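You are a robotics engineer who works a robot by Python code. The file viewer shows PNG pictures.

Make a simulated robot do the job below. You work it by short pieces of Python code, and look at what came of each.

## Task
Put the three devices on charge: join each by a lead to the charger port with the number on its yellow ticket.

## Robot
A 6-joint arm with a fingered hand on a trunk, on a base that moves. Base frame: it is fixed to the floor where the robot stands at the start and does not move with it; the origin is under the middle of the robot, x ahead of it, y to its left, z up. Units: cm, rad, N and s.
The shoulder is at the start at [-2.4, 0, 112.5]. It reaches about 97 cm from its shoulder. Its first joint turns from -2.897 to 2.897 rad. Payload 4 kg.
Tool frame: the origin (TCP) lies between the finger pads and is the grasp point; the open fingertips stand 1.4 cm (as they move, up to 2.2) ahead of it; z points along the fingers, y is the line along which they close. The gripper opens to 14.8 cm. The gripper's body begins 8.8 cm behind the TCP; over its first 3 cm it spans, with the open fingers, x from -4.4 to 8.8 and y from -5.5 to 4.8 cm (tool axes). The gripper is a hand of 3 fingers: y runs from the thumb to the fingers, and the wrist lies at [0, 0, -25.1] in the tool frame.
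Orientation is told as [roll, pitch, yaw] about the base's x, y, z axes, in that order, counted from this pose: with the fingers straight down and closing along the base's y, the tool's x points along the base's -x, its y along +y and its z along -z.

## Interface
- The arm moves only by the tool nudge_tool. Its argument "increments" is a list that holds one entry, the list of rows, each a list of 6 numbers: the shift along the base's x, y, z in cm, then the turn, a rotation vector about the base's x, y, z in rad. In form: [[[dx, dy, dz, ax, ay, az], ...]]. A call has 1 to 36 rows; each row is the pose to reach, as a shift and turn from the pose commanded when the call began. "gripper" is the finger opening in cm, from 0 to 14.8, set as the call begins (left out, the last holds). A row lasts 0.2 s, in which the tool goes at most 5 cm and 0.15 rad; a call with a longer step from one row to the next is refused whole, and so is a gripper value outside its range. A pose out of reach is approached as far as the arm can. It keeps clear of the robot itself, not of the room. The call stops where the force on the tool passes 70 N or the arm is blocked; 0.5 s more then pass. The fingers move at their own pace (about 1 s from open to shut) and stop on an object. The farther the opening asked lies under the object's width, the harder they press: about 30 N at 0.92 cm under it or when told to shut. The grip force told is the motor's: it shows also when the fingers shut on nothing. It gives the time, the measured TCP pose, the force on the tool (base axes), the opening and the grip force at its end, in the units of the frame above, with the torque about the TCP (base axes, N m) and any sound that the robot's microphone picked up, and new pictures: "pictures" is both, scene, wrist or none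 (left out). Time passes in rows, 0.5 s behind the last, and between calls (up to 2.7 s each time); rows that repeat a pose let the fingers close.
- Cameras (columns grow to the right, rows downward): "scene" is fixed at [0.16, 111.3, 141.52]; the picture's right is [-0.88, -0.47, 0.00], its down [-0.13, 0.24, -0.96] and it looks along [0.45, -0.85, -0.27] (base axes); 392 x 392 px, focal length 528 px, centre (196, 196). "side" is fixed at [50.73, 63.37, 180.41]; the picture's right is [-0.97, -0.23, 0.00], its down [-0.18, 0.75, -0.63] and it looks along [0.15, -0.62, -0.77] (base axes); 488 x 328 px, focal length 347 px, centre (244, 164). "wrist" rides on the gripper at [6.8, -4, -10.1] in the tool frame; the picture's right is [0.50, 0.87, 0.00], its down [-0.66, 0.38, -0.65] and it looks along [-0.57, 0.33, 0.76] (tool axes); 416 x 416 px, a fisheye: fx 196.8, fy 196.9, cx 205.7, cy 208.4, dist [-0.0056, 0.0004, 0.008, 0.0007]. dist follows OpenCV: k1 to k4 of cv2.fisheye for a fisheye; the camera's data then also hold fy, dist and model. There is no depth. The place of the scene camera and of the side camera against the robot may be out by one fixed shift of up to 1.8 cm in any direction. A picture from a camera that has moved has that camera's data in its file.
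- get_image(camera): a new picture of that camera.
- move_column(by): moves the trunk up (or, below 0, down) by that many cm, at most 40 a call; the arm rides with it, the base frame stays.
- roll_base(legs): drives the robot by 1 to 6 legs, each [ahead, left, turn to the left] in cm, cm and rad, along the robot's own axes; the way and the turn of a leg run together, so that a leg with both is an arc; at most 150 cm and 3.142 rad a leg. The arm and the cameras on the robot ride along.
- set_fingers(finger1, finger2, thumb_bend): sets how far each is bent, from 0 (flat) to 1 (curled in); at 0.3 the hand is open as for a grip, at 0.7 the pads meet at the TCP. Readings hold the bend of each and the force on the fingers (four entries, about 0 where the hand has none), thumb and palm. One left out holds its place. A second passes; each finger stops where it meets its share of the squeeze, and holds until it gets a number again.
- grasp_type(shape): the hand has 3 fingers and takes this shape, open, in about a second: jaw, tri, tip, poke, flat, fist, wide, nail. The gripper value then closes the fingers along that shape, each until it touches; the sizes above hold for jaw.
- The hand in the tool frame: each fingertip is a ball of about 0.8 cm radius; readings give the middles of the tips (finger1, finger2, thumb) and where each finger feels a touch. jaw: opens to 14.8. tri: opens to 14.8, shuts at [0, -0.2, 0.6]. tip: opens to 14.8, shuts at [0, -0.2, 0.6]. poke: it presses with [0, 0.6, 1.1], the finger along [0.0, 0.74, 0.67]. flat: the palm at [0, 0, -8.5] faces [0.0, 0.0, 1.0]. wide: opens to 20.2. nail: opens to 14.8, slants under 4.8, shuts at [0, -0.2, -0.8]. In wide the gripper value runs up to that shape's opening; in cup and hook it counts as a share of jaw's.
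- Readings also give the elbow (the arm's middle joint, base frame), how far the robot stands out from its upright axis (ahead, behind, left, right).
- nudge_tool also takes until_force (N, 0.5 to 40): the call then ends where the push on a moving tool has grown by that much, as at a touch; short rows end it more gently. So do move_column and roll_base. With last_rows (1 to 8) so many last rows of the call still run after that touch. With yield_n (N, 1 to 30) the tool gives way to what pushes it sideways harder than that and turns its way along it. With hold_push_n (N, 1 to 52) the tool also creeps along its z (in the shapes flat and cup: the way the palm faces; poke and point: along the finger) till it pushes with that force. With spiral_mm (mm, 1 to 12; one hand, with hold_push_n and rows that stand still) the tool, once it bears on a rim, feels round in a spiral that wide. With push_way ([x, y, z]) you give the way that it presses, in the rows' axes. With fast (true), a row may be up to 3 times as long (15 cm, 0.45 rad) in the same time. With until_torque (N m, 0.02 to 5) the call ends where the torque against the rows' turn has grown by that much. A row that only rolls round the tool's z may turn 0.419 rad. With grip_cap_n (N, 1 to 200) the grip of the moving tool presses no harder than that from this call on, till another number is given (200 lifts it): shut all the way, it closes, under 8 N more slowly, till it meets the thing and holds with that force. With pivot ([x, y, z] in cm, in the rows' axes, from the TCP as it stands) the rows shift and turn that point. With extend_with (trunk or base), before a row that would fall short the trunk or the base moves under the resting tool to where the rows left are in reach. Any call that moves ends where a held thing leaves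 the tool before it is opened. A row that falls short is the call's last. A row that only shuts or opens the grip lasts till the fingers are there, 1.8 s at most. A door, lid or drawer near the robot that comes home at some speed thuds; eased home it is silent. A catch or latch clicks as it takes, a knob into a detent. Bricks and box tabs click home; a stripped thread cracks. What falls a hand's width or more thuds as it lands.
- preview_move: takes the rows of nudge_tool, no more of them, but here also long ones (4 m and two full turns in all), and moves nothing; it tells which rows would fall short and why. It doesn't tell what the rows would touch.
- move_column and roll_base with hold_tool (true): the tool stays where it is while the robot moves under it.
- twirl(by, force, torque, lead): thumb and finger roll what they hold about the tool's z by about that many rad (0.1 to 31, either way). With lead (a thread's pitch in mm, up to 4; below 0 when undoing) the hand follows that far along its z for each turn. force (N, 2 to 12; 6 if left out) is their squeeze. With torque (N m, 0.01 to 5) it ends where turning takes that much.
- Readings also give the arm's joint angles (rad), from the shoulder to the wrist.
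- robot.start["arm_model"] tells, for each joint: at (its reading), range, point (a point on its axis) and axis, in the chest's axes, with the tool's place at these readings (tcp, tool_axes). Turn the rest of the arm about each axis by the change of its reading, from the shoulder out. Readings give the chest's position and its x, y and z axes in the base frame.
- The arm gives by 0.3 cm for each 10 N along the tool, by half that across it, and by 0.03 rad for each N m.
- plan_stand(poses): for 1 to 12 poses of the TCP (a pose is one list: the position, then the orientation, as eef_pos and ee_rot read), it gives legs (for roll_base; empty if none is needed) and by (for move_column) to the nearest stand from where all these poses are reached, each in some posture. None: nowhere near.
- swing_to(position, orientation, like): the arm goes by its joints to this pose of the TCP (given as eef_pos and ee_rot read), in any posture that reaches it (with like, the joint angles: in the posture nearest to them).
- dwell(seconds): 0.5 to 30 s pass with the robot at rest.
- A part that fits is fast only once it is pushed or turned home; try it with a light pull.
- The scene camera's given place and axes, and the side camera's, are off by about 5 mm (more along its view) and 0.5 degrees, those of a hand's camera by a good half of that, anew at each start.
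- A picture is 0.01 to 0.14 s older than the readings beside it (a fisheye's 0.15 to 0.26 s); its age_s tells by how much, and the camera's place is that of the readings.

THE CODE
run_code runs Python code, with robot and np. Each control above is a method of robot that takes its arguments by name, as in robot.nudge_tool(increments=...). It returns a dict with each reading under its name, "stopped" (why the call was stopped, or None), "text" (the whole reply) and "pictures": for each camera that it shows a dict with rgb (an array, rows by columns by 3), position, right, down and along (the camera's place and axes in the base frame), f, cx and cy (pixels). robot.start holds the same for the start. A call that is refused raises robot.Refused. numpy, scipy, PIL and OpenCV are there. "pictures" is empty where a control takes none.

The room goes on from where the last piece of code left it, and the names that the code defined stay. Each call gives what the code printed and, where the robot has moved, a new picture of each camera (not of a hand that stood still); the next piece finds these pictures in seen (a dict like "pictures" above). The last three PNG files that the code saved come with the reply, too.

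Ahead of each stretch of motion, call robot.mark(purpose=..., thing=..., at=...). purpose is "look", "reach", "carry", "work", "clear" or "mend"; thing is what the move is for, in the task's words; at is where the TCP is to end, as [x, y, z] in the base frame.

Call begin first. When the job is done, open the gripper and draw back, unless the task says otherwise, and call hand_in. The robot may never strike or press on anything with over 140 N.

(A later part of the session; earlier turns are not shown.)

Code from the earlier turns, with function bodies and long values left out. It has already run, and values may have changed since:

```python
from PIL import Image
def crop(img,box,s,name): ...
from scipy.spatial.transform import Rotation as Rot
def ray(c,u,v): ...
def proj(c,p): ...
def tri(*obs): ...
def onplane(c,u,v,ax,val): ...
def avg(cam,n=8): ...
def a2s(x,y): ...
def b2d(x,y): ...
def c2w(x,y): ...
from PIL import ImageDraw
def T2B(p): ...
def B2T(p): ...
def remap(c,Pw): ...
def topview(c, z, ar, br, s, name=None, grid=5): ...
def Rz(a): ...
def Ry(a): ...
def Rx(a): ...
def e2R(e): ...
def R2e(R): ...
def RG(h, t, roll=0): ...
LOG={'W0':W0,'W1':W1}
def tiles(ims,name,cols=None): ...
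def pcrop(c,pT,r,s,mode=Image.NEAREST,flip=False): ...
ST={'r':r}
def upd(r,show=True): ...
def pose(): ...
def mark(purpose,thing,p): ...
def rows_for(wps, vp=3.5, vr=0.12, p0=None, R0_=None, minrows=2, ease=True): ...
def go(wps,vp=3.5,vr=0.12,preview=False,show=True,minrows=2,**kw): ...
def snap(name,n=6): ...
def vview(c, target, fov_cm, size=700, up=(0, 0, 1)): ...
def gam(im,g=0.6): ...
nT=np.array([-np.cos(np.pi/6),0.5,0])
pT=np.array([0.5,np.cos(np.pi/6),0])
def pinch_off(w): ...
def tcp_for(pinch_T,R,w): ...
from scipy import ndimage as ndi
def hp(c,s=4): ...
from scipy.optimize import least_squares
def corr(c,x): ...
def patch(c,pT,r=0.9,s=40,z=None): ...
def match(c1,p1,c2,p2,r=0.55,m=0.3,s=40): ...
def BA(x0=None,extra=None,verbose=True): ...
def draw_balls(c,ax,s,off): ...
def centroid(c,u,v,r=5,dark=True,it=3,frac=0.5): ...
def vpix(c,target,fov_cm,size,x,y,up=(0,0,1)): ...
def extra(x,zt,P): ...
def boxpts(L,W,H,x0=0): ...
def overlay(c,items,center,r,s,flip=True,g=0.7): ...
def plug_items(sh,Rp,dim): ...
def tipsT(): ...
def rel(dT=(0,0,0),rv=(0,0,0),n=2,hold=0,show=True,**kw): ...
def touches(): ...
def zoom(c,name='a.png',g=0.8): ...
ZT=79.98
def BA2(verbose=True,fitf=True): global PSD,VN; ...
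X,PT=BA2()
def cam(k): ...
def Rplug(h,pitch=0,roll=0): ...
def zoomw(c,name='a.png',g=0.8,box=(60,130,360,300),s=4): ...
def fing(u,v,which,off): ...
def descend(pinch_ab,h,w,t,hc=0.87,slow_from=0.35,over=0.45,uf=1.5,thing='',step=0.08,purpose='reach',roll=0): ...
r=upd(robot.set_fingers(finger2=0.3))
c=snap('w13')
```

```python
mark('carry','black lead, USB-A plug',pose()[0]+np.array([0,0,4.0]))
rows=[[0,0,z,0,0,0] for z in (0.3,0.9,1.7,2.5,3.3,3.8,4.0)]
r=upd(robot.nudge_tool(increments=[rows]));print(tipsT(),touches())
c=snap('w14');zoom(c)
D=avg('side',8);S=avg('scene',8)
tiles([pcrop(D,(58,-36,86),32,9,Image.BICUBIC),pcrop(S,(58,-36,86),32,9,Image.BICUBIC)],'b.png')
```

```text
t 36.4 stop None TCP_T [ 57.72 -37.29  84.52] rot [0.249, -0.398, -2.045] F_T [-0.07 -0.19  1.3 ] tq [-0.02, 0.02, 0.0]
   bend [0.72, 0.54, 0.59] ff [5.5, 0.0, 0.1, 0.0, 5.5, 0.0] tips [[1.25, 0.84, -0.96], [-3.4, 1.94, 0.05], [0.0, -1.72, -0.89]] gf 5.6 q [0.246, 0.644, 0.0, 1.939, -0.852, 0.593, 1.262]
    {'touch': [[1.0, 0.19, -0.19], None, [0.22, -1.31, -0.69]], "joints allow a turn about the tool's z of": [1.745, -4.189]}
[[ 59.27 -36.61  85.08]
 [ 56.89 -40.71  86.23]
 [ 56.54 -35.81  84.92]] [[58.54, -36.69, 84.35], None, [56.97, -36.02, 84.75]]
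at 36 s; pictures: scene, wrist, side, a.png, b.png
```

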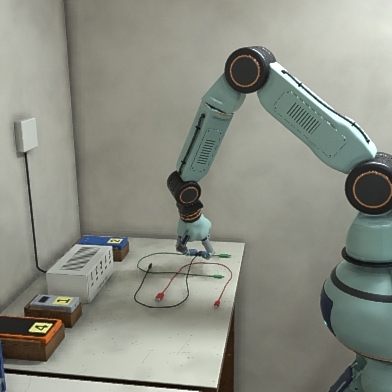

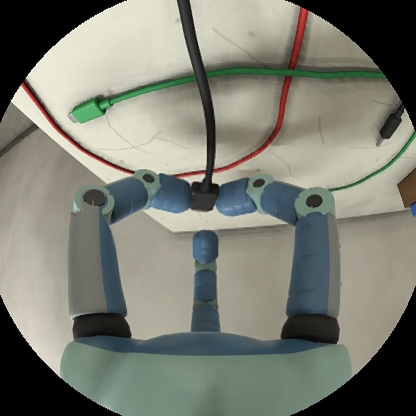

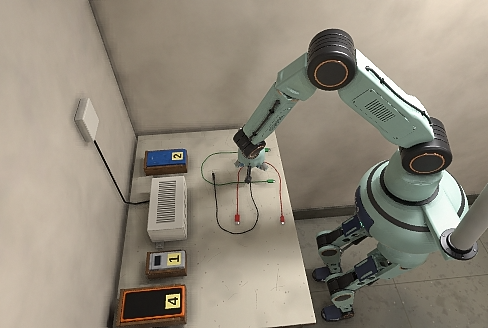

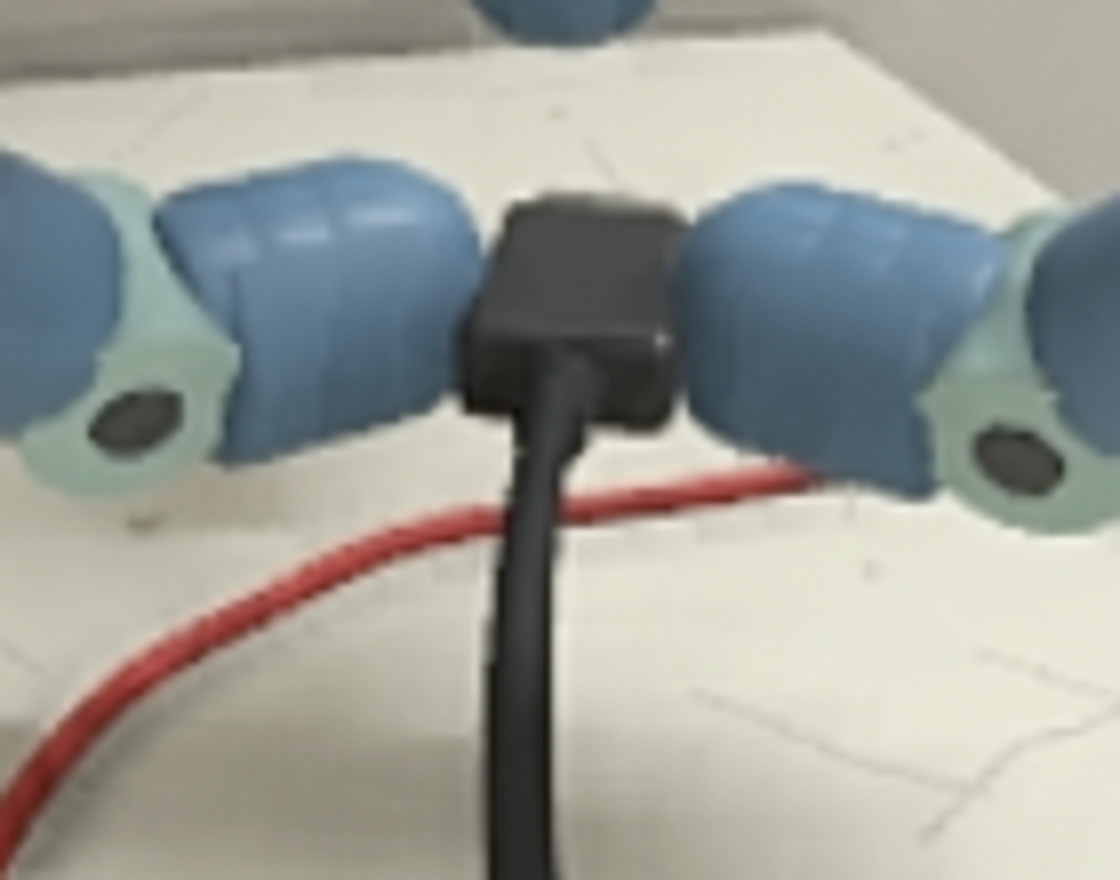

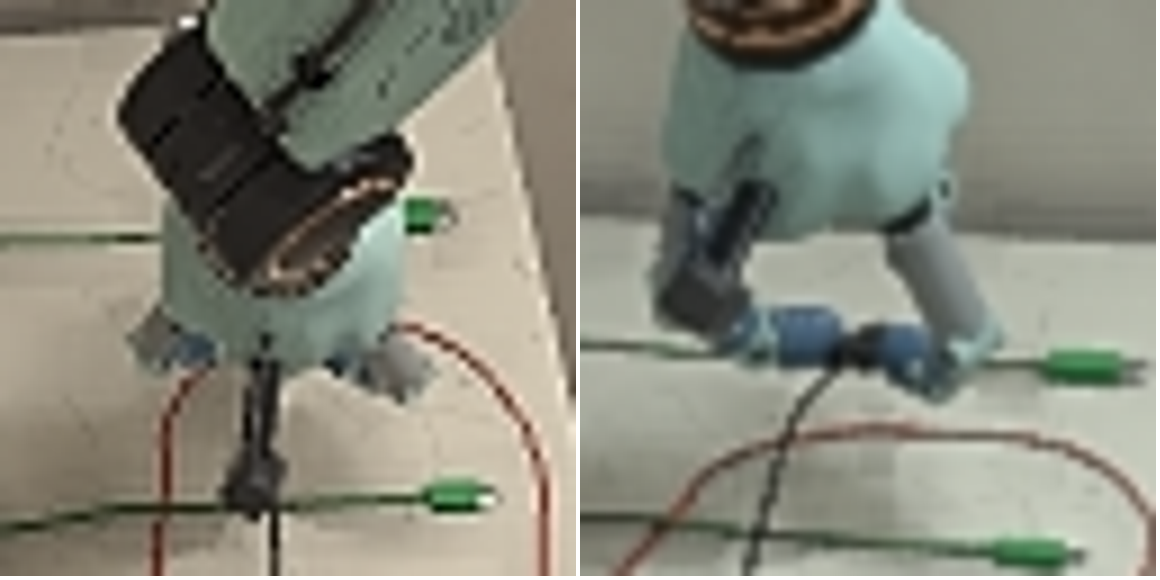

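```python
r=upd(robot.set_fingers(finger2=0.0));print(tipsT(),touches())
r=upd(robot.dwell(seconds=1.0));print(tipsT(),touches())
```

```text
t 37.7 stop None TCP_T [ 57.72 -37.29  84.48] rot [0.248, -0.397, -2.046] F_T [-0.51  0.07 -0.3 ] tq [0.0, 0.0, 0.01]
   bend [0.72, 0.42, 0.59] ff [5.3, 0.0, 0.0, 0.0, 5.3, 0.1] tips [[1.25, 0.84, -0.96], [-5.25, 3.17, 0.31], [0.0, -1.72, -0.89]] gf 5.7 q [0.246, 0.644, 0.0, 1.939, -0.85, 0.593, 1.262]
    {'mean force': [-0.09, -0.04, 0.02], 'touch': [[0.97, 0.21, -0.4], None, [0.29, -1.22, -0.8]]}
[[ 59.27 -36.61  85.05]
 [ 56.53 -42.79  86.95]
 [ 56.54 -35.81  84.89]] [[58.56, -36.63, 84.51], None, [57.09, -35.98, 84.81]]
t 38.7 stop None TCP_T [ 57.72 -37.29  84.48] rot [0.248, -0.397, -2.046] F_T [ 0.6 -0.1  0.5] tq [0.0, 0.03, -0.01]
   bend [0.72, 0.41, 0.59] ff [6.0, 0.0, 0.0, 0.0, 6.0, 0.0] tips [[1.25, 0.84, -0.96], [-5.39, 3.17, 0.37], [0.05, -1.77, -0.97]] gf 6.0 q [0.246, 0.644, 0.0, 1.939, -0.85, 0.593, 1.262]
    {'mean force': [0.14, -0.14, 0.02], 'touch': [[0.97, 0.26, -0.43], None, [0.25, -1.25, -0.8]]}
[[ 59.27 -36.61  85.05]
 [ 56.43 -42.9   86.95]
 [ 56.54 -35.71  84.93]] [[58.6, -36.65, 84.55], None, [57.04, -35.99, 84.82]]
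at 39 s; pictures: scene, wrist, side
```

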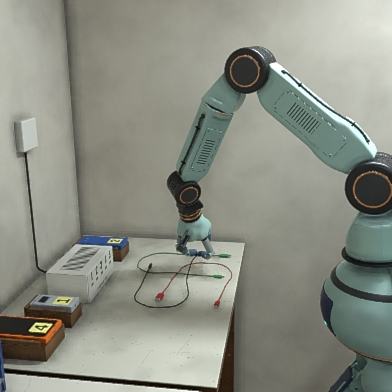

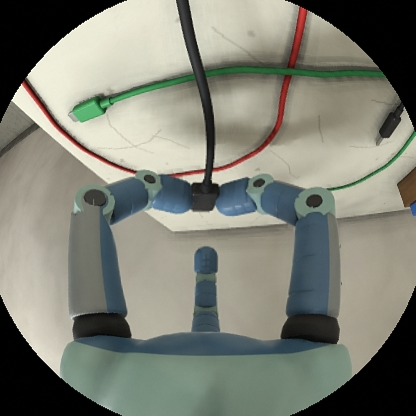

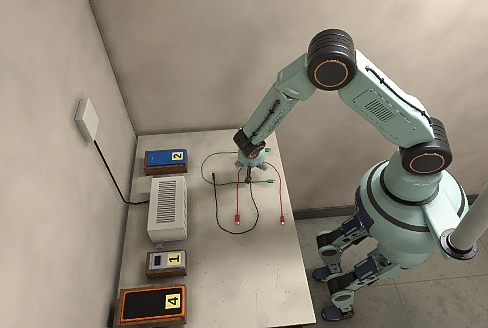

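```python
wp=[(T2B([57.7,-32,91]),RG(-92,27)),(T2B([58,-19,96]),RG(-55,27)),(T2B([61,-8.5,95]),RG(-15,27)),(T2B([69.5,-13.0,87.5]),RG(6,27))]
go(wp,vp=2.6,vr=0.11,preview=True)
```

```text
23 would fall short: row 23 (row 23: joint 4 at its end (1 is at the shoulder); short by 1.1 cm and 0.035 rad; another posture of the arm reaches the last pose; with extend_with the robot looks for a place from which the rows are in reach)
fingertips at the last pose, as now bent (base frame): [[68.5, 11.2, 87.9], [75.1, 12.8, 90.0], [69.5, 8.6, 87.8]]
at 39 s; pictures: scene, wrist, side
```

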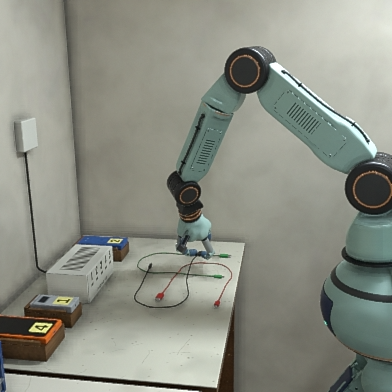

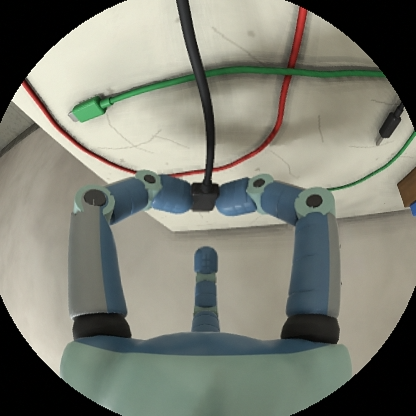

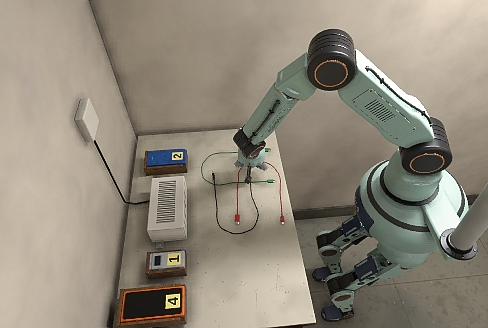

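```python
AM=robot.start['arm_model'];IDX=[0,1,3,4,5,6]
def fk(q,chest=None):
    r=ST['r'];cp=np.array(r['chest position']) if chest is None else chest[0];cR=np.array(r['chest axes']).T if chest is None else chest[1]
    T=np.eye(4)
    for i in IDX:
        ax=np.array(AM['axis'][i]);ax=ax/np.linalg.norm(ax);pt=np.array(AM['point'][i])
        Rj=Rot.from_rotvec(ax*(q[i]-AM['at'][i])).as_matrix();M=np.eye(4);M[:3,:3]=Rj;M[:3,3]=pt-Rj@pt;T=T@M
    p=T[:3,:3]@np.array(AM['tcp'])+T[:3,3];R=T[:3,:3]@np.array(AM['tool_axes']).T
    return cp+cR@p,cR@R
def ik(p,R,q0,chest=None):
    def f(x):
        q=np.zeros(7);q[IDX]=x;pp,RR=fk(q,chest)
        return np.r_[pp-p,30*Rot.from_matrix(RR@R.T).as_rotvec(),0.01*(x-np.array(q0)[IDX])]
    s=least_squares(f,np.array(q0)[IDX]);q=np.zeros(7);q[IDX]=s.x;return q,np.linalg.norm(s.fun[:6])
q=ST['r']['joint angles'];print(fk(q)[0],pose()[0],R2e(fk(q)[1]))
cp=np.array(ST['r']['chest position']);cR=np.array(ST['r']['chest axes']).T
for dz in (0,-8,-14):
  for t in (27,35):
    print('dz',dz,'t',t)
    for a,b,z in ((69,-13,87),(80,-13.3,84),(80,-24,84),(80,-42.4,84),(80,-2,84),(80,10,84)):
        q,e=ik(T2B([a,b,z]),RG(0,t),[0,.7,0,1.6,0,.4,-1.05],(cp+[0,0,dz],cR));print('  ',(a,b),q,round(e,2))
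```

```text
[ 66.64 -16.32  84.42] [ 66.73 -16.41  84.48] [ 0.25 -0.4  -2.05]
dz 0 t 27
   (69, -13) [-0.04  0.53  0.    2.09  0.27 -0.08 -1.28] 0.0
   (80, -13.3) [-0.03  0.76  0.    1.67 -0.12  0.11 -0.91] 0.0
   (80, -24) [ 0.17  0.77  0.    1.63  0.62  0.17 -1.81] 0.0
   (80, -42.4) [ 0.47  0.9   0.    1.36  0.7   0.42 -2.1 ] 0.0
   (80, -2) [-0.23  0.79  0.    1.61 -0.7   0.2  -0.17] 0.0
   (80, 10) [-0.43  0.87  0.    1.43 -0.72  0.36 -0.  ] 0.0
dz 0 t 35
   (69, -13) [-0.04  0.53  0.    2.18  0.08 -0.32 -1.1 ] 0.0
   (80, -13.3) [-0.03  0.75  0.    1.78  0.13 -0.13 -1.16] 0.0
   (80, -24) [ 0.18  0.76  0.    1.74 -0.88 -0.16 -0.31] 0.0
   (80, -42.4) [ 0.49  0.89  0.    1.48  1.29  0.34 -2.7 ] 0.0
   (80, -2) [-0.25  0.78  0.    1.72  1.11 -0.18 -1.97] 0.0
   (80, 10) [-0.45  0.85  0.    1.55 -1.41  0.3   0.7 ] 0.0
dz -8 t 27
   (69, -13) [-0.04  0.34  0.    2.08 -0.19  0.11 -0.83] 0.0
   (80, -13.3) [-0.03  0.6   0.    1.68 -0.05  0.25 -0.98] 0.0
   (80, -24) [ 0.17  0.62  0.    1.65  0.35  0.29 -1.53] 0.0
   (80, -42.4) [ 0.48  0.77  0.    1.37  0.56  0.52 -1.95] 0.0
   (80, -2) [-0.24  0.64  0.    1.62 -0.43  0.32 -0.44] 0.0
   (80, 10) [-0.44  0.73  0.    1.45 -0.56  0.47 -0.18] 0.0
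dz -8 t 35
   (69, -13) [-0.04  0.33  0.    2.19  0.22 -0.13 -1.23] 0.0
   (80, -13.3) [-0.03  0.58  0.    1.8  -0.85  0.02 -0.18] 0.0
   (80, -24) [ 0.18  0.6   0.    1.77  1.27  0.13 -2.45] 0.0
   (80, -42.4) [ 0.5   0.74  0.    1.5   1.    0.4  -2.4 ] 0.0
   (80, -2) [-0.25  0.61  0.    1.74 -1.24  0.17  0.37] 0.0
   (80, 10) [-0.46  0.7   0.    1.57 -1.05  0.35  0.32] 0.0
dz -14 t 27
   (69, -13) [-0.04  0.22  0.    2.05 -0.08  0.27 -0.94] 0.0
   (80, -13.3) [-0.03  0.5   0.    1.66 -0.04  0.38 -0.99] 0.0
   (80, -24) [ 0.17  0.52  0.    1.63  0.26  0.41 -1.43] 0.0
   (80, -42.4) [ 0.49  0.68  0.    1.35  0.48  0.62 -1.86] 0.0
   (80, -2) [-0.24  0.54  0.    1.6  -0.32  0.43 -0.56] 0.0
   (80, 10) [-0.45  0.64  0.    1.42 -0.46  0.57 -0.28] 0.0
dz -14 t 35
   (69, -13) [-0.05  0.2   0.    2.16 -0.59  0.05 -0.43] 0.0
   (80, -13.3) [-0.03  0.47  0.    1.79 -0.12  0.14 -0.91] 0.0
   (80, -24) [ 0.18  0.49  0.    1.76  0.67  0.21 -1.84] 0.0
   (80, -42.4) [ 0.51  0.64  0.    1.49  0.82  0.47 -2.2 ] 0.0
   (80, -2) [-0.25  0.5   0.    1.73 -0.76  0.25 -0.12] 0.0
   (80, 10) [-0.47  0.6   0.    1.56 -0.83  0.42  0.09] 0.0
at 39 s; pictures: none, as the robot has not moved
```

```python
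r=upd(robot.move_column(by=-18,hold_tool=True));print(tipsT(),touches());print(r['chest position'],r['chest axes'],r['stands out'],r['trunk travel left (down, up)'],r['robot x, y, heading'])
for a,b,z in ((69,-13,87),(80,-13.3,84),(80,-24,84),(80,-42.4,84),(80,-2,84),(80,10,84)):
    q,e=ik(T2B([a,b,z]),RG(0,27),[0,.7,0,1.6,0,.4,-1.05]);print('  ',(a,b),q,round(e,2))
go(wp,vp=2.6,vr=0.11,preview=True)
```

```text
t 41.9 stop None TCP_T [ 57.71 -37.29  84.54] rot [0.248, -0.399, -2.046] F_T [ 0.28 -0.1   0.  ] tq [0.02, 0.0, 0.01]
   bend [0.72, 0.41, 0.59] ff [5.5, 0.1, 0.0, 0.0, 5.5, 0.0] tips [[1.25, 0.84, -0.96], [-5.39, 3.15, 0.35], [0.05, -1.77, -0.97]] gf 5.1 q [0.264, 0.218, 0.0, 1.869, -0.532, 0.901, 0.841]
    {'touch': [[0.98, 0.2, -0.46], None, [0.18, -1.13, -0.8]]}
[[ 59.26 -36.61  85.1 ]
 [ 56.41 -42.87  87.03]
 [ 56.53 -35.71  84.99]] [[58.56, -36.59, 84.62], None, [57.08, -36.11, 84.93]]
[15.54, -9.99, 95.26] [[0.9245, 0.3135, -0.2171], [-0.3211, 0.947, 0.0], [0.2056, 0.0697, 0.9762]] [47.9, 31.7, 34.8, 29.3] [-9.5, 22.2] [21.29, -8.08, 0.327]
   (69, -13) [-0.05  0.08  0.    1.99 -0.07  0.38 -0.95] 0.0
   (80, -13.3) [-0.03  0.37  0.    1.61 -0.04  0.47 -1.  ] 0.0
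   (80, -24) [ 0.18  0.4   0.    1.57  0.24  0.51 -1.4 ] 0.0
   (80, -42.4) [ 0.5   0.57  0.    1.29  0.49  0.72 -1.83] 0.0
   (80, -2) [-0.25  0.41  0.    1.54 -0.31  0.53 -0.59] 0.0
   (80, 10) [-0.46  0.53  0.    1.36 -0.47  0.67 -0.31] 0.0
23 every row is in reach
fingertips at the last pose, as now bent (base frame): [[68.5, 11.2, 87.9], [75.0, 13.0, 90.0], [69.5, 8.6, 87.8]]
at 42 s; pictures: scene, wrist, side
```

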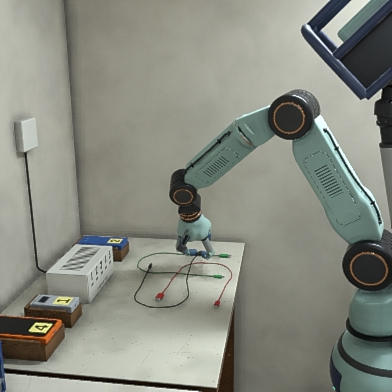

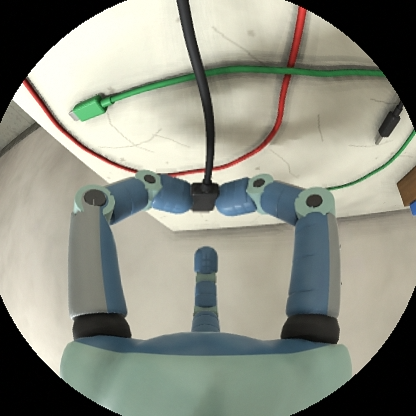

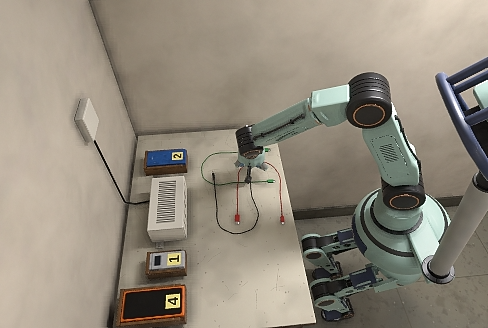

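```python
r=upd(robot.set_fingers(finger2=0.0));print(r['text'])
```

```text
t 43.0 stop None TCP_T [ 57.71 -37.28  84.5 ] rot [0.248, -0.399, -2.046] F_T [0.54 0.03 0.6 ] tq [-0.01, 0.03, 0.0]
   bend [0.72, 0.32, 0.57] ff [5.9, 0.1, 0.1, 0.0, 5.9, 0.0] tips [[1.25, 0.84, -0.96], [-6.62, 3.9, 0.14], [0.05, -1.77, -0.97]] gf 5.5 q [0.264, 0.218, 0.0, 1.869, -0.534, 0.899, 0.843]
    {'mean force': [-0.35, -0.18, -0.36], 'touch': [[0.95, 0.24, -0.38], None, [0.2, -1.25, -0.98]]}
t: 43.0
eef_pos: [66.72, -16.4, 84.5]
ee_rot: [0.248, -0.399, -2.046]
contact_force: [0.5, 0.2, 0.6]
mean force: [-0.35, -0.18, -0.36]
wrist_torque: [-0.01, 0.03, 0.0]
gripper_width: 1.31
gripper_force: 5.5
shape: fingers
bend: [0.72, 0.32, 0.57]
finger forces: [5.9, 0.1, 0.1, 0.0, 5.9, 0.0]
fingertips: [[1.25, 0.84, -0.96], [-6.62, 3.9, 0.14], [0.05, -1.77, -0.97]]
touch: [[0.95, 0.24, -0.38], -, [0.2, -1.25, -0.98]]
joint angles: [0.264, 0.218, 0.0, 1.869, -0.534, 0.899, 0.843]
elbow: [37.15, -5.61, 126.97]
trunk travel left (down, up): [-9.5, 22.2]
robot x, y, heading: [21.29, -8.08, 0.327]
stands out: [47.9, 31.7, 34.8, 30.4]
chest position: [15.54, -9.98, 95.26]
chest axes: [[0.9245, 0.3135, -0.2171], [-0.3211, 0.947, 0.0], [0.2056, 0.0697, 0.9762]]
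at 43 s; pictures: scene, wrist, side
```

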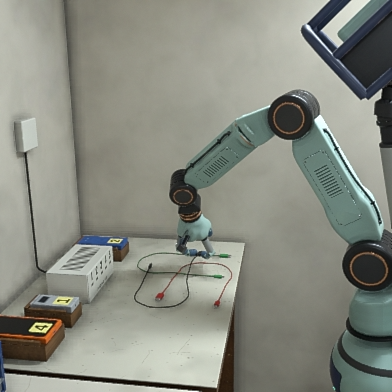

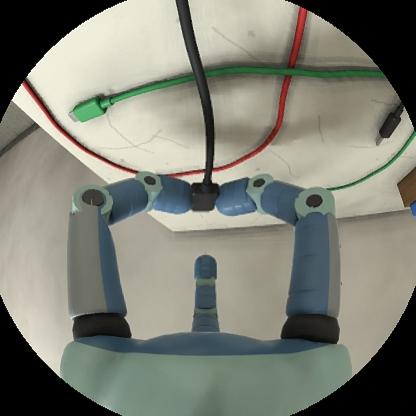

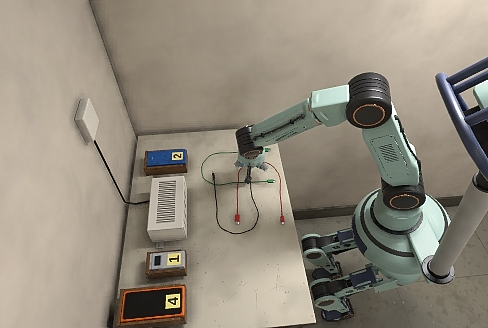

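```python
r=upd(robot.set_fingers(finger2=0.0))
mark('carry','black lead, USB-A plug to port 1',wp[-1][0])
r=go(wp,vp=2.6,vr=0.11);print(tipsT(),touches())
c=snap('w15',10);zoom(c)
vview(corr(c,X),T2B([82,-13,84]),26,900).save('b.png')
```

```text
t 44.0 stop None TCP_T [ 57.71 -37.28  84.48] rot [0.248, -0.399, -2.046] F_T [-1.02 -0.81 -0.1 ] tq [-0.03, -0.03, -0.05]
   bend [0.72, 0.23, 1.0] ff [5.3, 0.1, 0.0, 0.0, 5.2, 0.0] tips [[1.25, 0.84, -0.96], [-7.84, 4.48, -0.28], [0.05, -1.77, -0.97]] gf 5.3 q [0.264, 0.22, 0.0, 1.869, -0.534, 0.899, 0.843]
    {'mean force': [0.01, 0.16, 0.22], 'touch': [[0.97, 0.21, -0.43], None, [0.2, -1.25, -0.92]]}
t 49.3 stop None TCP_T [ 69.56 -13.14  87.57] rot [0.247, -0.408, -0.133] F_T [ 1.   -1.09  0.1 ] tq [-0.01, -0.03, 0.01]
   bend [0.72, 0.22, 1.0] ff [4.9, 0.0, 0.0, 0.0, 5.0, 0.0] tips [[1.25, 0.84, -0.96], [-7.94, 4.59, -0.31], [0.05, -1.77, -0.97]] gf 4.8 q [-0.016, 0.087, 0.0, 1.958, 0.094, 0.407, -1.225]
    {'touch': [[0.94, 0.21, -0.45], None, [0.34, -1.23, -0.78]], "joints allow a turn about the tool's z of": [4.189, -1.745]}
[[ 68.39 -11.91  88.12]
 [ 77.53 -12.25  92.03]
 [ 68.46 -14.78  88.02]] [[68.66, -12.59, 87.64], None, [68.5, -14.16, 87.85]]
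at 50 s; pictures: scene, wrist, side, a.png, b.png
```

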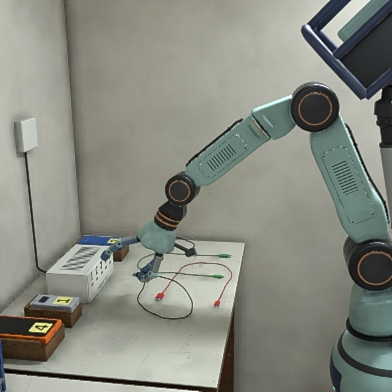

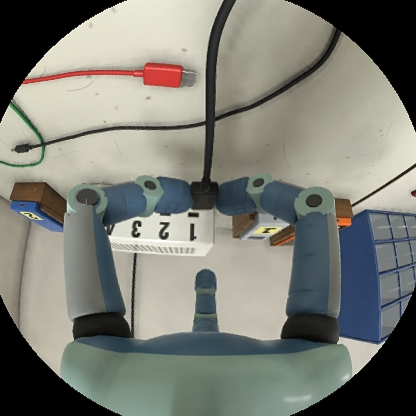

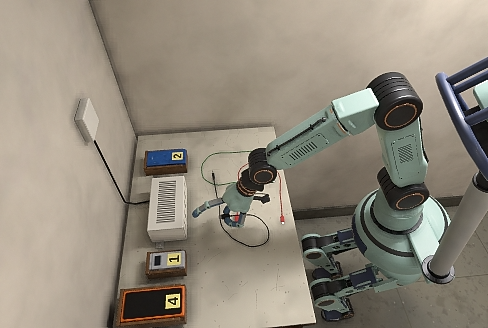

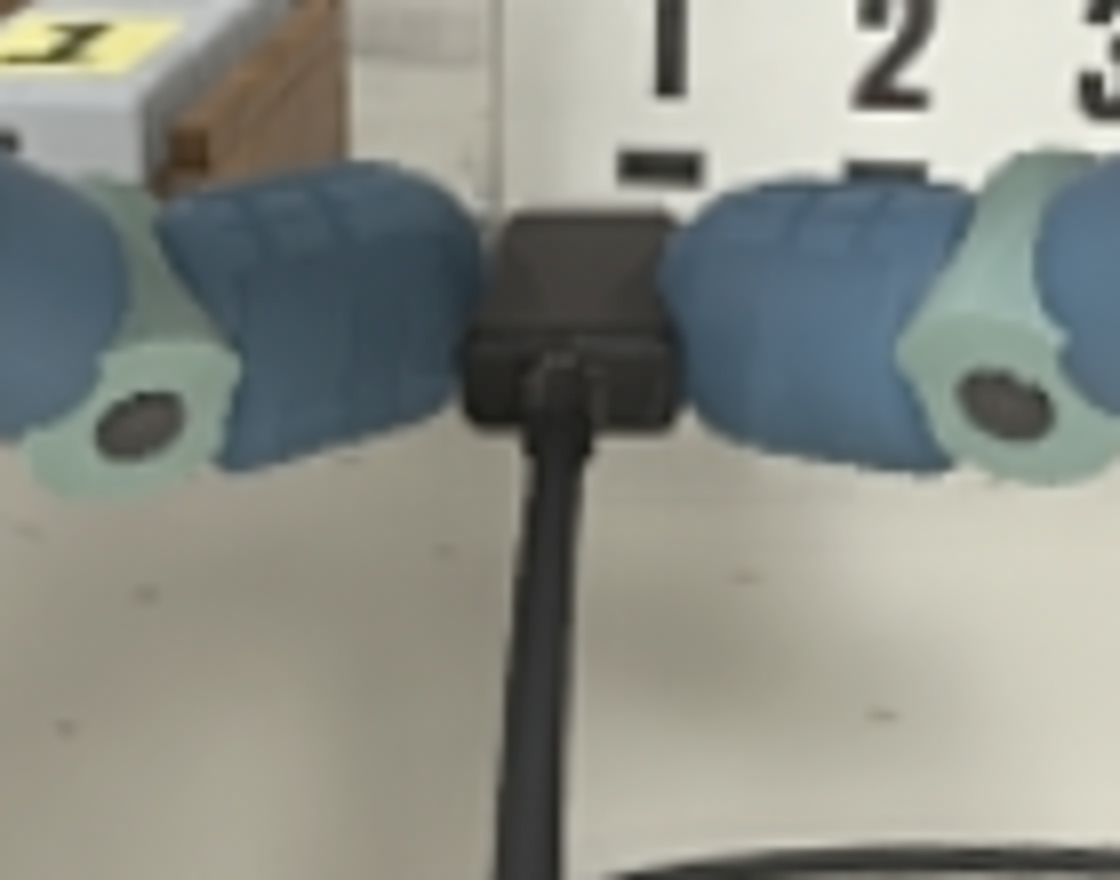

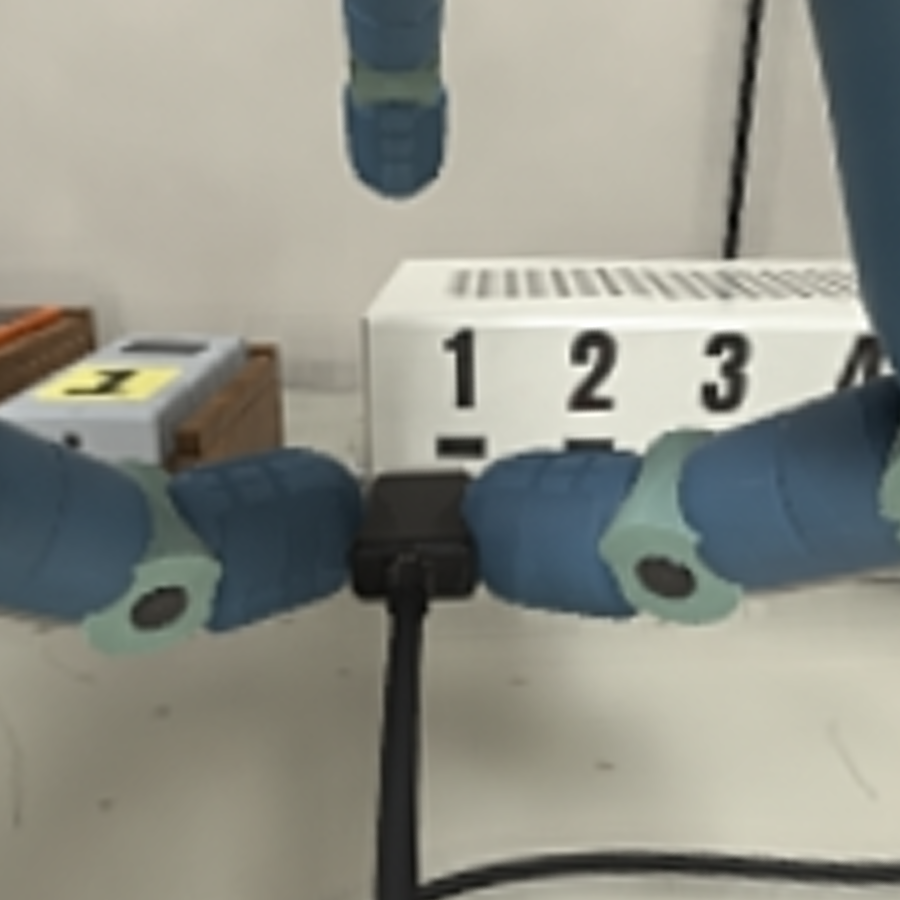

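```python
def rays(c,UV):
    UV=np.atleast_2d(UV);x=(UV[:,0]-c['cx'])/c['f'];y=(UV[:,1]-c['cy'])/c['fy'];td=np.hypot(x,y);th=td.copy();k=c['dist']
    for i in range(12):th=td/(1+k[0]*th**2+k[1]*th**4+k[2]*th**6+k[3]*th**8)
    s=np.sin(th)/np.maximum(td,1e-9)
    return np.outer(x*s,c['right'])+np.outer(y*s,c['down'])+np.outer(np.cos(th),c['along'])
def sdbox(P,cen,half,rho):
    q=np.abs(P-cen)-(np.array(half)-rho);return np.linalg.norm(np.maximum(q,0),axis=-1)+np.minimum(q.max(-1),0)-rho
def sdcyl(P,x0,x1,r,rho):
    q=np.stack([np.abs(P[...,0]-(x0+x1)/2)-((x1-x0)/2-rho),np.hypot(P[...,1],P[...,2])-(r-rho)],-1)
    return np.linalg.norm(np.maximum(q,0),axis=-1)+np.minimum(q.max(-1),0)-rho
def sdf(P,dim,part):
    L,W,H,l,w,h,rho=dim[:7]
    if len(dim)>7 and dim[7]=='round':
        return sdcyl(P,-L,0,W/2,rho) if part==0 else sdcyl(P,-.1,l,w/2,.03)
    if part==0:return sdbox(P,[-L/2,0,0],[L/2,W/2,H/2],rho)
    return sdbox(P,[l/2-.05,0,0],[l/2+.05,w/2,h/2],min(.05,h/2-.01))
def minsdf(c,D,sh,Rp,dim,part):
    o=(c['position']-sh)@Rp;d=D@Rp;s0=-(d@o);lo=s0-4.;hi=s0+3.
    for i in range(22):
        m1=lo+(hi-lo)*.382;m2=lo+(hi-lo)*.618
        f1=sdf(o+d*m1[:,None],dim,part);f2=sdf(o+d*m2[:,None],dim,part)
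        lo=np.where(f1>f2,m1,lo);hi=np.where(f1>f2,hi,m2)
    return sdf(o+d*((lo+hi)/2)[:,None],dim,part)
def contour(c,sh,Rp,dim,part,n=72):
    cen=proj(c,sh+Rp@np.array([-dim[0]/2 if part==0 else dim[3]/2,0,0]));a=np.linspace(0,2*np.pi,n,endpoint=False);dirs=np.stack([np.cos(a),np.sin(a)],1)
    lo=np.zeros(n);hi=np.full(n,60.)
    for i in range(13):
        m=(lo+hi)/2;f=minsdf(c,rays(c,cen+dirs*m[:,None]),sh,Rp,dim,part);lo=np.where(f<0,m,lo);hi=np.where(f<0,hi,m)
    P=cen+dirs*lo[:,None];T=np.roll(P,-1,0)-np.roll(P,1,0);N=np.stack([T[:,1],-T[:,0]],1);N/=np.linalg.norm(N,axis=1)[:,None]
    return P,N
def samp(c,UV):return np.stack([ndi.map_coordinates(c['rgb'][...,k].astype(float),[UV[...,1],UV[...,0]],order=1,mode='nearest') for k in range(3)],-1)
def isfinger(col):return (col[...,2]>col[...,0]*1.25+3)&(col[...,2]>col[...,1]*1.03)
def edges(c,sh,Rp,dim,rng=2.5,mincon=(22,14),fingers=False):
    out=[]
    for part in (0,1):
        P,N=contour(c,sh,Rp,dim,part,72 if part==0 else 40)
        keep=np.ones(len(P),bool)
        if part==1:keep&=minsdf(c,rays(c,P),sh,Rp,dim,0)>0.06
        else:
            o=(c['position']-sh)@Rp
            if o[0]>0:keep&=minsdf(c,rays(c,P),sh,Rp,dim,1)>0.05
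            cab=proj(c,sh+np.outer(-dim[0]-np.linspace(0,1.2,13),Rp[:,0]));k=c['f']/np.linalg.norm(c['position']-sh)
            keep&=np.linalg.norm(P[:,None]-cab[None],axis=-1).min(1)>0.42*k
        s=np.arange(-rng-1.5,rng+1.51,0.125)
        for p,n in zip(P[keep],N[keep]):
            col=samp(c,p+s[:,None]*n);g=np.linalg.norm(col[8:]-col[:-8],axis=1);sg=s[4:-4]
            w=g*np.exp(-(sg/(rng*1.3))**2)*(np.abs(sg)<=rng);i=w.argmax()
            if g[i]<mincon[part] or abs(sg[i])>=rng-.1:continue
            j0,j1=max(0,i-8),min(len(g),i+9);ww=np.maximum(g[j0:j1]-0.5*g[i],0);e=(ww*sg[j0:j1]).sum()/ww.sum()
            ci,co=samp(c,np.array([p+(e-1.5)*n,p+(e+1.5)*n]))
            if isfinger(ci) or (isfinger(co) and not fingers):continue
            out.append((part,*(p+e*n)))
    return np.array(out)
def show_fit(c,sh,Rp,dim,E=None,r=26,s=11,extra_items=()):
    it=[]
    cen=sh+Rp@np.array([-dim[0]/3,0,0])
    u,v=np.round(proj(c,cen)).astype(int);off=np.array([u-r,v-r])
    im=overlay(c,list(extra_items),cen,r,s,flip=False);d=ImageDraw.Draw(im)
    for part,col in ((0,(255,255,0)),(1,(0,255,255))):
        P,_=contour(c,sh,Rp,dim,part);q=(np.vstack([P,P[:1]])+.5-off)*s;d.line([tuple(x) for x in q],fill=col)
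    L,W,H=dim[:3];k=dim[6]*.3
    q=(proj(c,sh+np.array([[-L+k,-W/2+.1,H/2-k],[-L+k,W/2-.1,H/2-k]])@Rp.T)+.5-off)*s;d.line([tuple(x) for x in q],fill=(255,160,0))
    if E is not None:
        for e in E:
            x,y=(e[1:]+.5-off)*s;d.ellipse([x-2,y-2,x+2,y+2],fill=(255,0,255))
    return im.rotate(180)
def eres(c,E,sh,Rp,dim):
    D=rays(c,E[:,1:]);k=c['f']/np.linalg.norm(c['position']-sh);o=np.zeros(len(E))
    for part in (0,1):
        m=E[:,0]==part
        if m.any():o[m]=minsdf(c,D[m],sh,Rp,dim,part)*k
    return o
views=['w2','w3','w4','w7','w10','w11']
init={'w2':(57.5,-36.7,-86.5),'w3':(57.45,-36.6,-86.5),'w4':(57.47,-36.6,-86.5),'w7':(57.72,-37.1,-90.5),'w10':(57.65,-37.55,-103),'w11':(57.65,-37.55,-103)}
y=np.r_[[2.45,1.55,.78,.92,1.2,.45,.1],np.array([list(init[v])+[0] for v in views]).ravel()]
def unpack(y,i):
    a,b,h,pi=y[7+4*i:11+4*i];return T2B([a,b,ZT+y[2]/2]),Rplug(h,pi)
for it in range(3):
    Es=[edges(cam(v),*unpack(y,i),tuple(y[:7]),rng=3 if it==0 else 1.8) for i,v in enumerate(views)]
    def f(y):
        o=[eres(cam(v),Es[i],*unpack(y,i),tuple(y[:7]))/0.3 for i,v in enumerate(views)]
        return np.concatenate(o+[[(y[5]-.45)/.03,(y[6]-.1)/.05],y[10::4]/0.5])
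    s=least_squares(f,y,loss='soft_l1',diff_step=1e-4,max_nfev=15);y=s.x;print(y[:7].round(3),y[7:].reshape(-1,4).round(2).tolist(),np.sqrt(np.mean(s.fun**2)))
dimA=tuple(y[:7])
tiles([show_fit(cam(v),*unpack(y,i),dimA,Es[i],r=26,s=8) for i,v in enumerate(views)],'a.png',3)
```

```text
[2.53 1.57 0.81 0.79 1.21 0.4  0.18] [[57.5, -36.77, -86.0, 0.23], [57.46, -36.71, -85.15, -2.26], [57.5, -36.73, -84.96, -2.55], [57.71, -37.16, -91.36, -2.06], [57.64, -37.62, -103.64, -1.06], [57.53, -37.89, -103.95, 0.55]] 1.382204666236158
[2.53 1.57 0.84 0.8  1.19 0.38 0.2 ] [[57.5, -36.77, -86.15, 0.27], [57.46, -36.7, -85.22, -2.67], [57.49, -36.71, -84.95, -3.19], [57.71, -37.14, -91.2, -2.07], [57.65, -37.6, -103.61, -1.16], [57.53, -37.9, -104.03, 0.53]] 0.9630063968375981
[2.53 1.57 0.84 0.81 1.2  0.37 0.2 ] [[57.5, -36.77, -86.17, 0.25], [57.46, -36.7, -85.23, -2.59], [57.49, -36.71, -84.9, -3.19], [57.71, -37.14, -91.26, -2.0], [57.65, -37.6, -103.59, -1.13], [57.51, -37.9, -104.62, 0.66]] 0.9943485611709467
at 50 s; pictures: a.png
```

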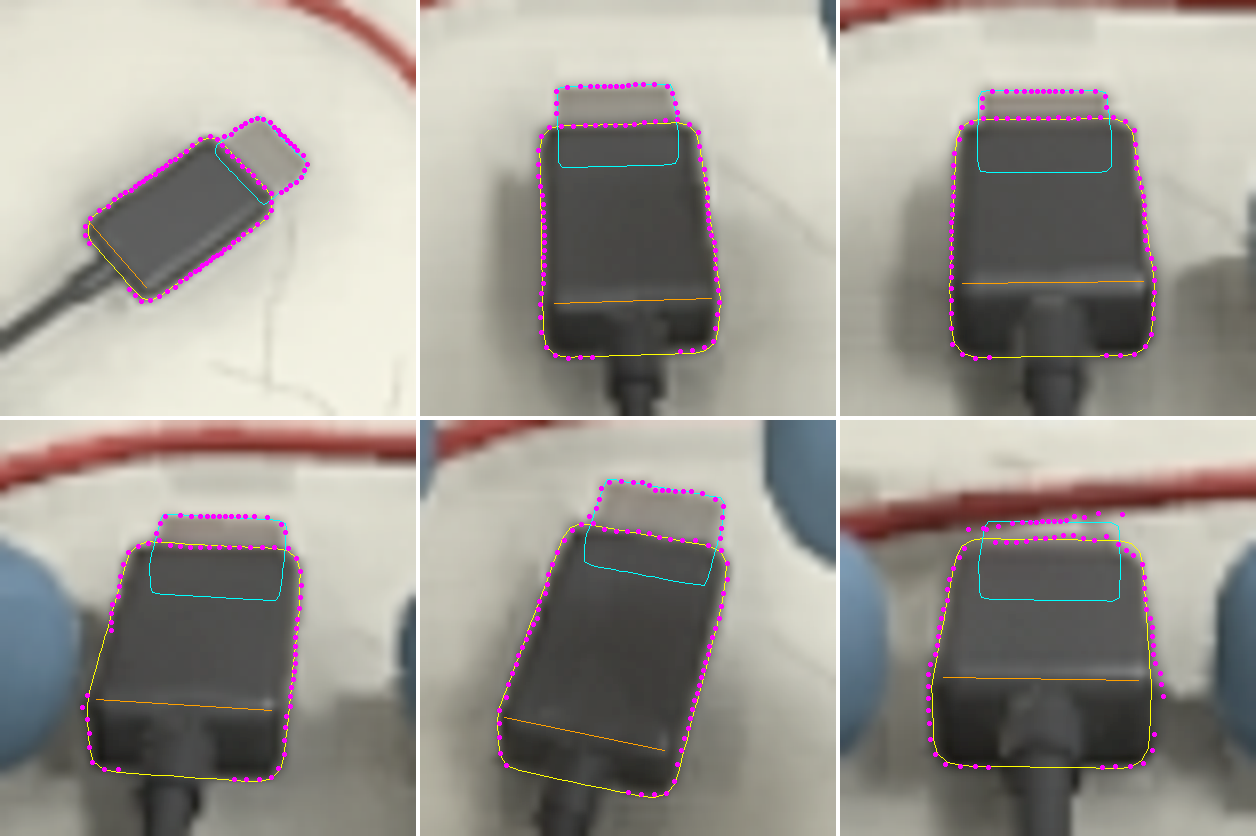

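```python
Es[5]=Es[5][Es[5][:,0]==0]
def f(z):
    y=z[:-1];o=[(eres(cam(v),Es[i],*unpack(y,i),tuple(y[:7]))-z[-1])/0.3 for i,v in enumerate(views)]
    return np.concatenate(o+[[(y[5]-.45)/.01,(y[6]-.12)/.03,z[-1]/0.3],y[10::4]/0.2])
s=least_squares(f,np.r_[y,0],loss='soft_l1',diff_step=None,max_nfev=25);z=s.x;print(z[:7].round(3),z[-1],z[7:-1].reshape(-1,4).round(2).tolist(),np.sqrt(np.mean(s.fun**2)))
dimA=tuple(z[:7]);BIAS=z[-1]
def fit_hand(k,x0,dim,rng=(3.5,2,1.5),prior=(3,3,3,30,30,30),fingers=True,c=None,parts=(0,1)):
    c=c or cam(k);x=np.array(x0,float);x00=x.copy()
    un=lambda x:(T2B(x[:3]),Rplug(*x[3:6]))
    for rg in rng:
        E=edges(c,*un(x),dim,rng=rg,fingers=fingers,mincon=(14,14));E=E[np.isin(E[:,0],parts)]
        s=least_squares(lambda x:np.r_[(eres(c,E,*un(x),dim)-BIAS)/0.3,(x-x00)/prior],x,loss='soft_l1',x_scale=[.1,.1,.1,2,2,2],max_nfev=25);x=s.x
    sd=np.sqrt(np.diag(np.linalg.inv(s.jac.T@s.jac)))
    sh,Rp=un(x);nose=B2T(sh+Rp[:,0]*dim[3])
    print(k,'shoulder',x[:3],'h,pitch,roll',x[3:],'sd',sd,'nose',nose,'rms',np.sqrt(np.mean(s.fun**2)).round(2),len(E))
    return x,show_fit(c,sh,Rp,dim,E),nose
x15,im,nose=fit_hand('w15',[69.8,-13.45,87.6,0,0,0],dimA,parts=(0,))
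c=LOG['w15']
tiles([im,pcrop(cam('w15'),(81.8,-15,85.5),26,11,Image.BICUBIC,flip=True)],'a.png')
```

```text
[2.49 1.57 0.84 0.78 1.2  0.34 0.21] 0.027401283205504976 [[57.5, -36.76, -86.12, 0.06], [57.46, -36.71, -85.13, -0.29], [57.5, -36.73, -84.83, -1.5], [57.71, -37.15, -91.51, -0.23], [57.64, -37.61, -103.81, 0.07], [57.54, -37.83, -104.2, 0.03]] 1.091577511124426
w15 shoulder [ 69.88 -13.21  87.68] h,pitch,roll [ 3.23  0.21 -2.94] sd [0.08 0.02 0.03 0.48 0.6  0.78] nose [ 70.67 -13.17  87.68] rms 1.33 50
at 50 s; pictures: a.png
```

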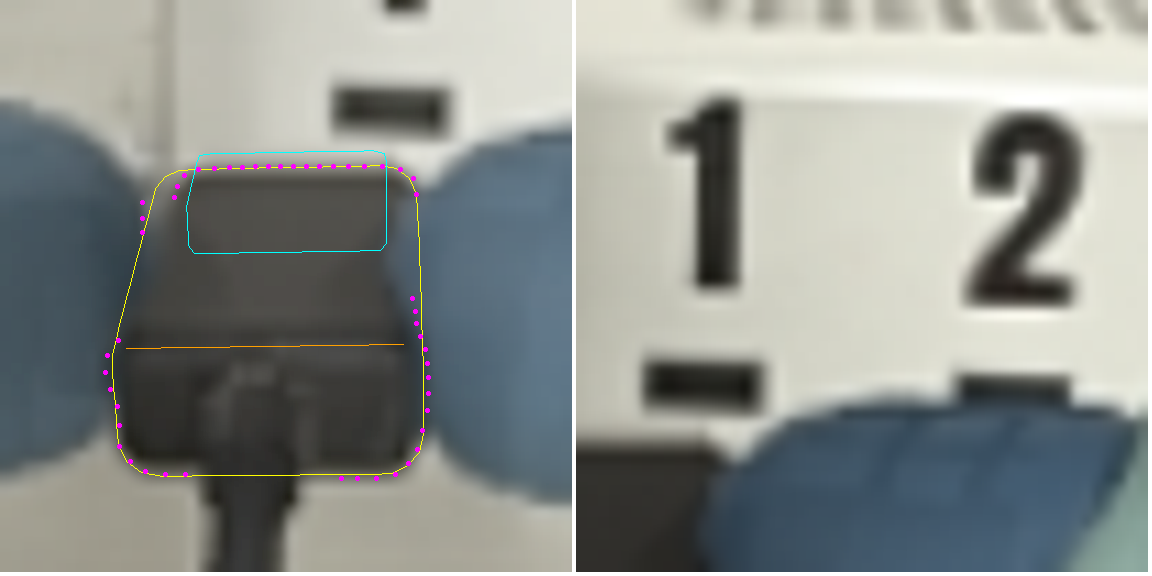

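```python
def isplug(col,colour):
    r_,g_,b_=col[...,0],col[...,1],col[...,2]
    if colour=='black':return (col.max(-1)<70)&(b_<r_*1.15+3)
    if colour=='green':return (g_>r_*1.25)&(g_>b_*1.15)
    return (r_>g_*1.5)&(r_>b_*1.4)
def edges2(c,sh,Rp,dim,colour,rng,mincon=10):
    E=edges(c,sh,Rp,dim,rng=rng,fingers=True,mincon=(mincon,14))
    cen=proj(c,sh+Rp@np.array([-dim[0]/2,0,0]));n=E[:,1:]-cen;n/=np.linalg.norm(n,axis=1)[:,None]
    ok=isplug(samp(c,E[:,1:]-1.2*n),colour)|(E[:,0]==1)
    return E[ok]
def fit_hand(k,x0,dim,colour,rng=(3.5,2.5,1.5),prior=(3,3,3,30,30,30),c=None,parts=(0,),nofing=False,quiet=False):
    c=c or cam(k);x=np.array(x0,float);x00=x.copy()
    un=lambda x:(T2B(x[:3]),Rplug(*x[3:6]))
    for rg in rng:
        E=edges2(c,*un(x),dim,colour,rg);E=E[np.isin(E[:,0],parts)]
        # drop edges where a finger hides the plug's side (ahead of the rear face)
        sh,Rp=un(x);cen=proj(c,sh+Rp@np.array([-dim[0]/2,0,0]));n=E[:,1:]-cen;n/=np.linalg.norm(n,axis=1)[:,None]
        fo=isfinger(samp(c,E[:,1:]+1.5*n))
        vr=proj(c,sh+Rp@np.array([-dim[0]+.15,0,dim[2]/2]))[1]
        E=E[~(fo&((E[:,2]>vr)|nofing))]
        s=least_squares(lambda x:np.r_[(eres(c,E,*un(x),dim)-BIAS)/0.3,(x-x00)/prior],x,loss='soft_l1',x_scale=[.1,.1,.1,2,2,2],max_nfev=25);x=s.x
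    sd=np.sqrt(np.diag(np.linalg.inv(s.jac.T@s.jac)))
    sh,Rp=un(x);nose=B2T(sh+Rp[:,0]*dim[3])
    if not quiet:print(k,'shoulder',x[:3],'h,pitch,roll',x[3:],'sd',sd,'nose',nose,'rms',np.sqrt(np.mean(s.fun**2)).round(2),len(E))
    return x,show_fit(c,sh,Rp,dim,E),nose
x15,im,nose=fit_hand('w15',[69.85,-13.33,87.66,-2,0,-2],dimA,'black')
def faceview(c,a,br,zr,s,grid=1):
    Z=np.arange(zr[1],zr[0],-1/s);B=np.arange(br[1],br[0],-1/s);ZZ,BB=np.meshgrid(Z,B,indexing='ij')
    im=Image.fromarray(remap(c,T2B(np.stack([np.full_like(ZZ,a),BB,ZZ],-1))));d=ImageDraw.Draw(im)
    if grid:
        for z in np.arange(np.ceil(zr[0]),zr[1],grid):
            y=(zr[1]-z)*s;d.text((2,y-5),'%g'%z,fill=(255,0,255))
            for b in np.arange(np.ceil(br[0]),br[1],grid):
                x=(br[1]-b)*s;d.line([(x-2,y),(x+2,y)],fill=(255,0,255));d.line([(x,y-2),(x,y+2)],fill=(255,0,255))
        for b in np.arange(np.ceil(br[0]),br[1],grid):d.text(((br[1]-b)*s-8,2),'%g'%b,fill=(255,0,255))
    return im
im.save('a.png')
tiles([faceview(cam(k),81.8,(-27,-9),(82,89),60) for k in ('w2','w15')],'b.png',1)
```

```text
w15 shoulder [ 70.06 -13.33  87.63] h,pitch,roll [-0.71  1.57 -3.41] sd [0.12 0.02 0.04 0.49 0.8  0.76] nose [ 70.84 -13.34  87.65] rms 0.6 38
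at 50 s; pictures: a.png, b.png
```

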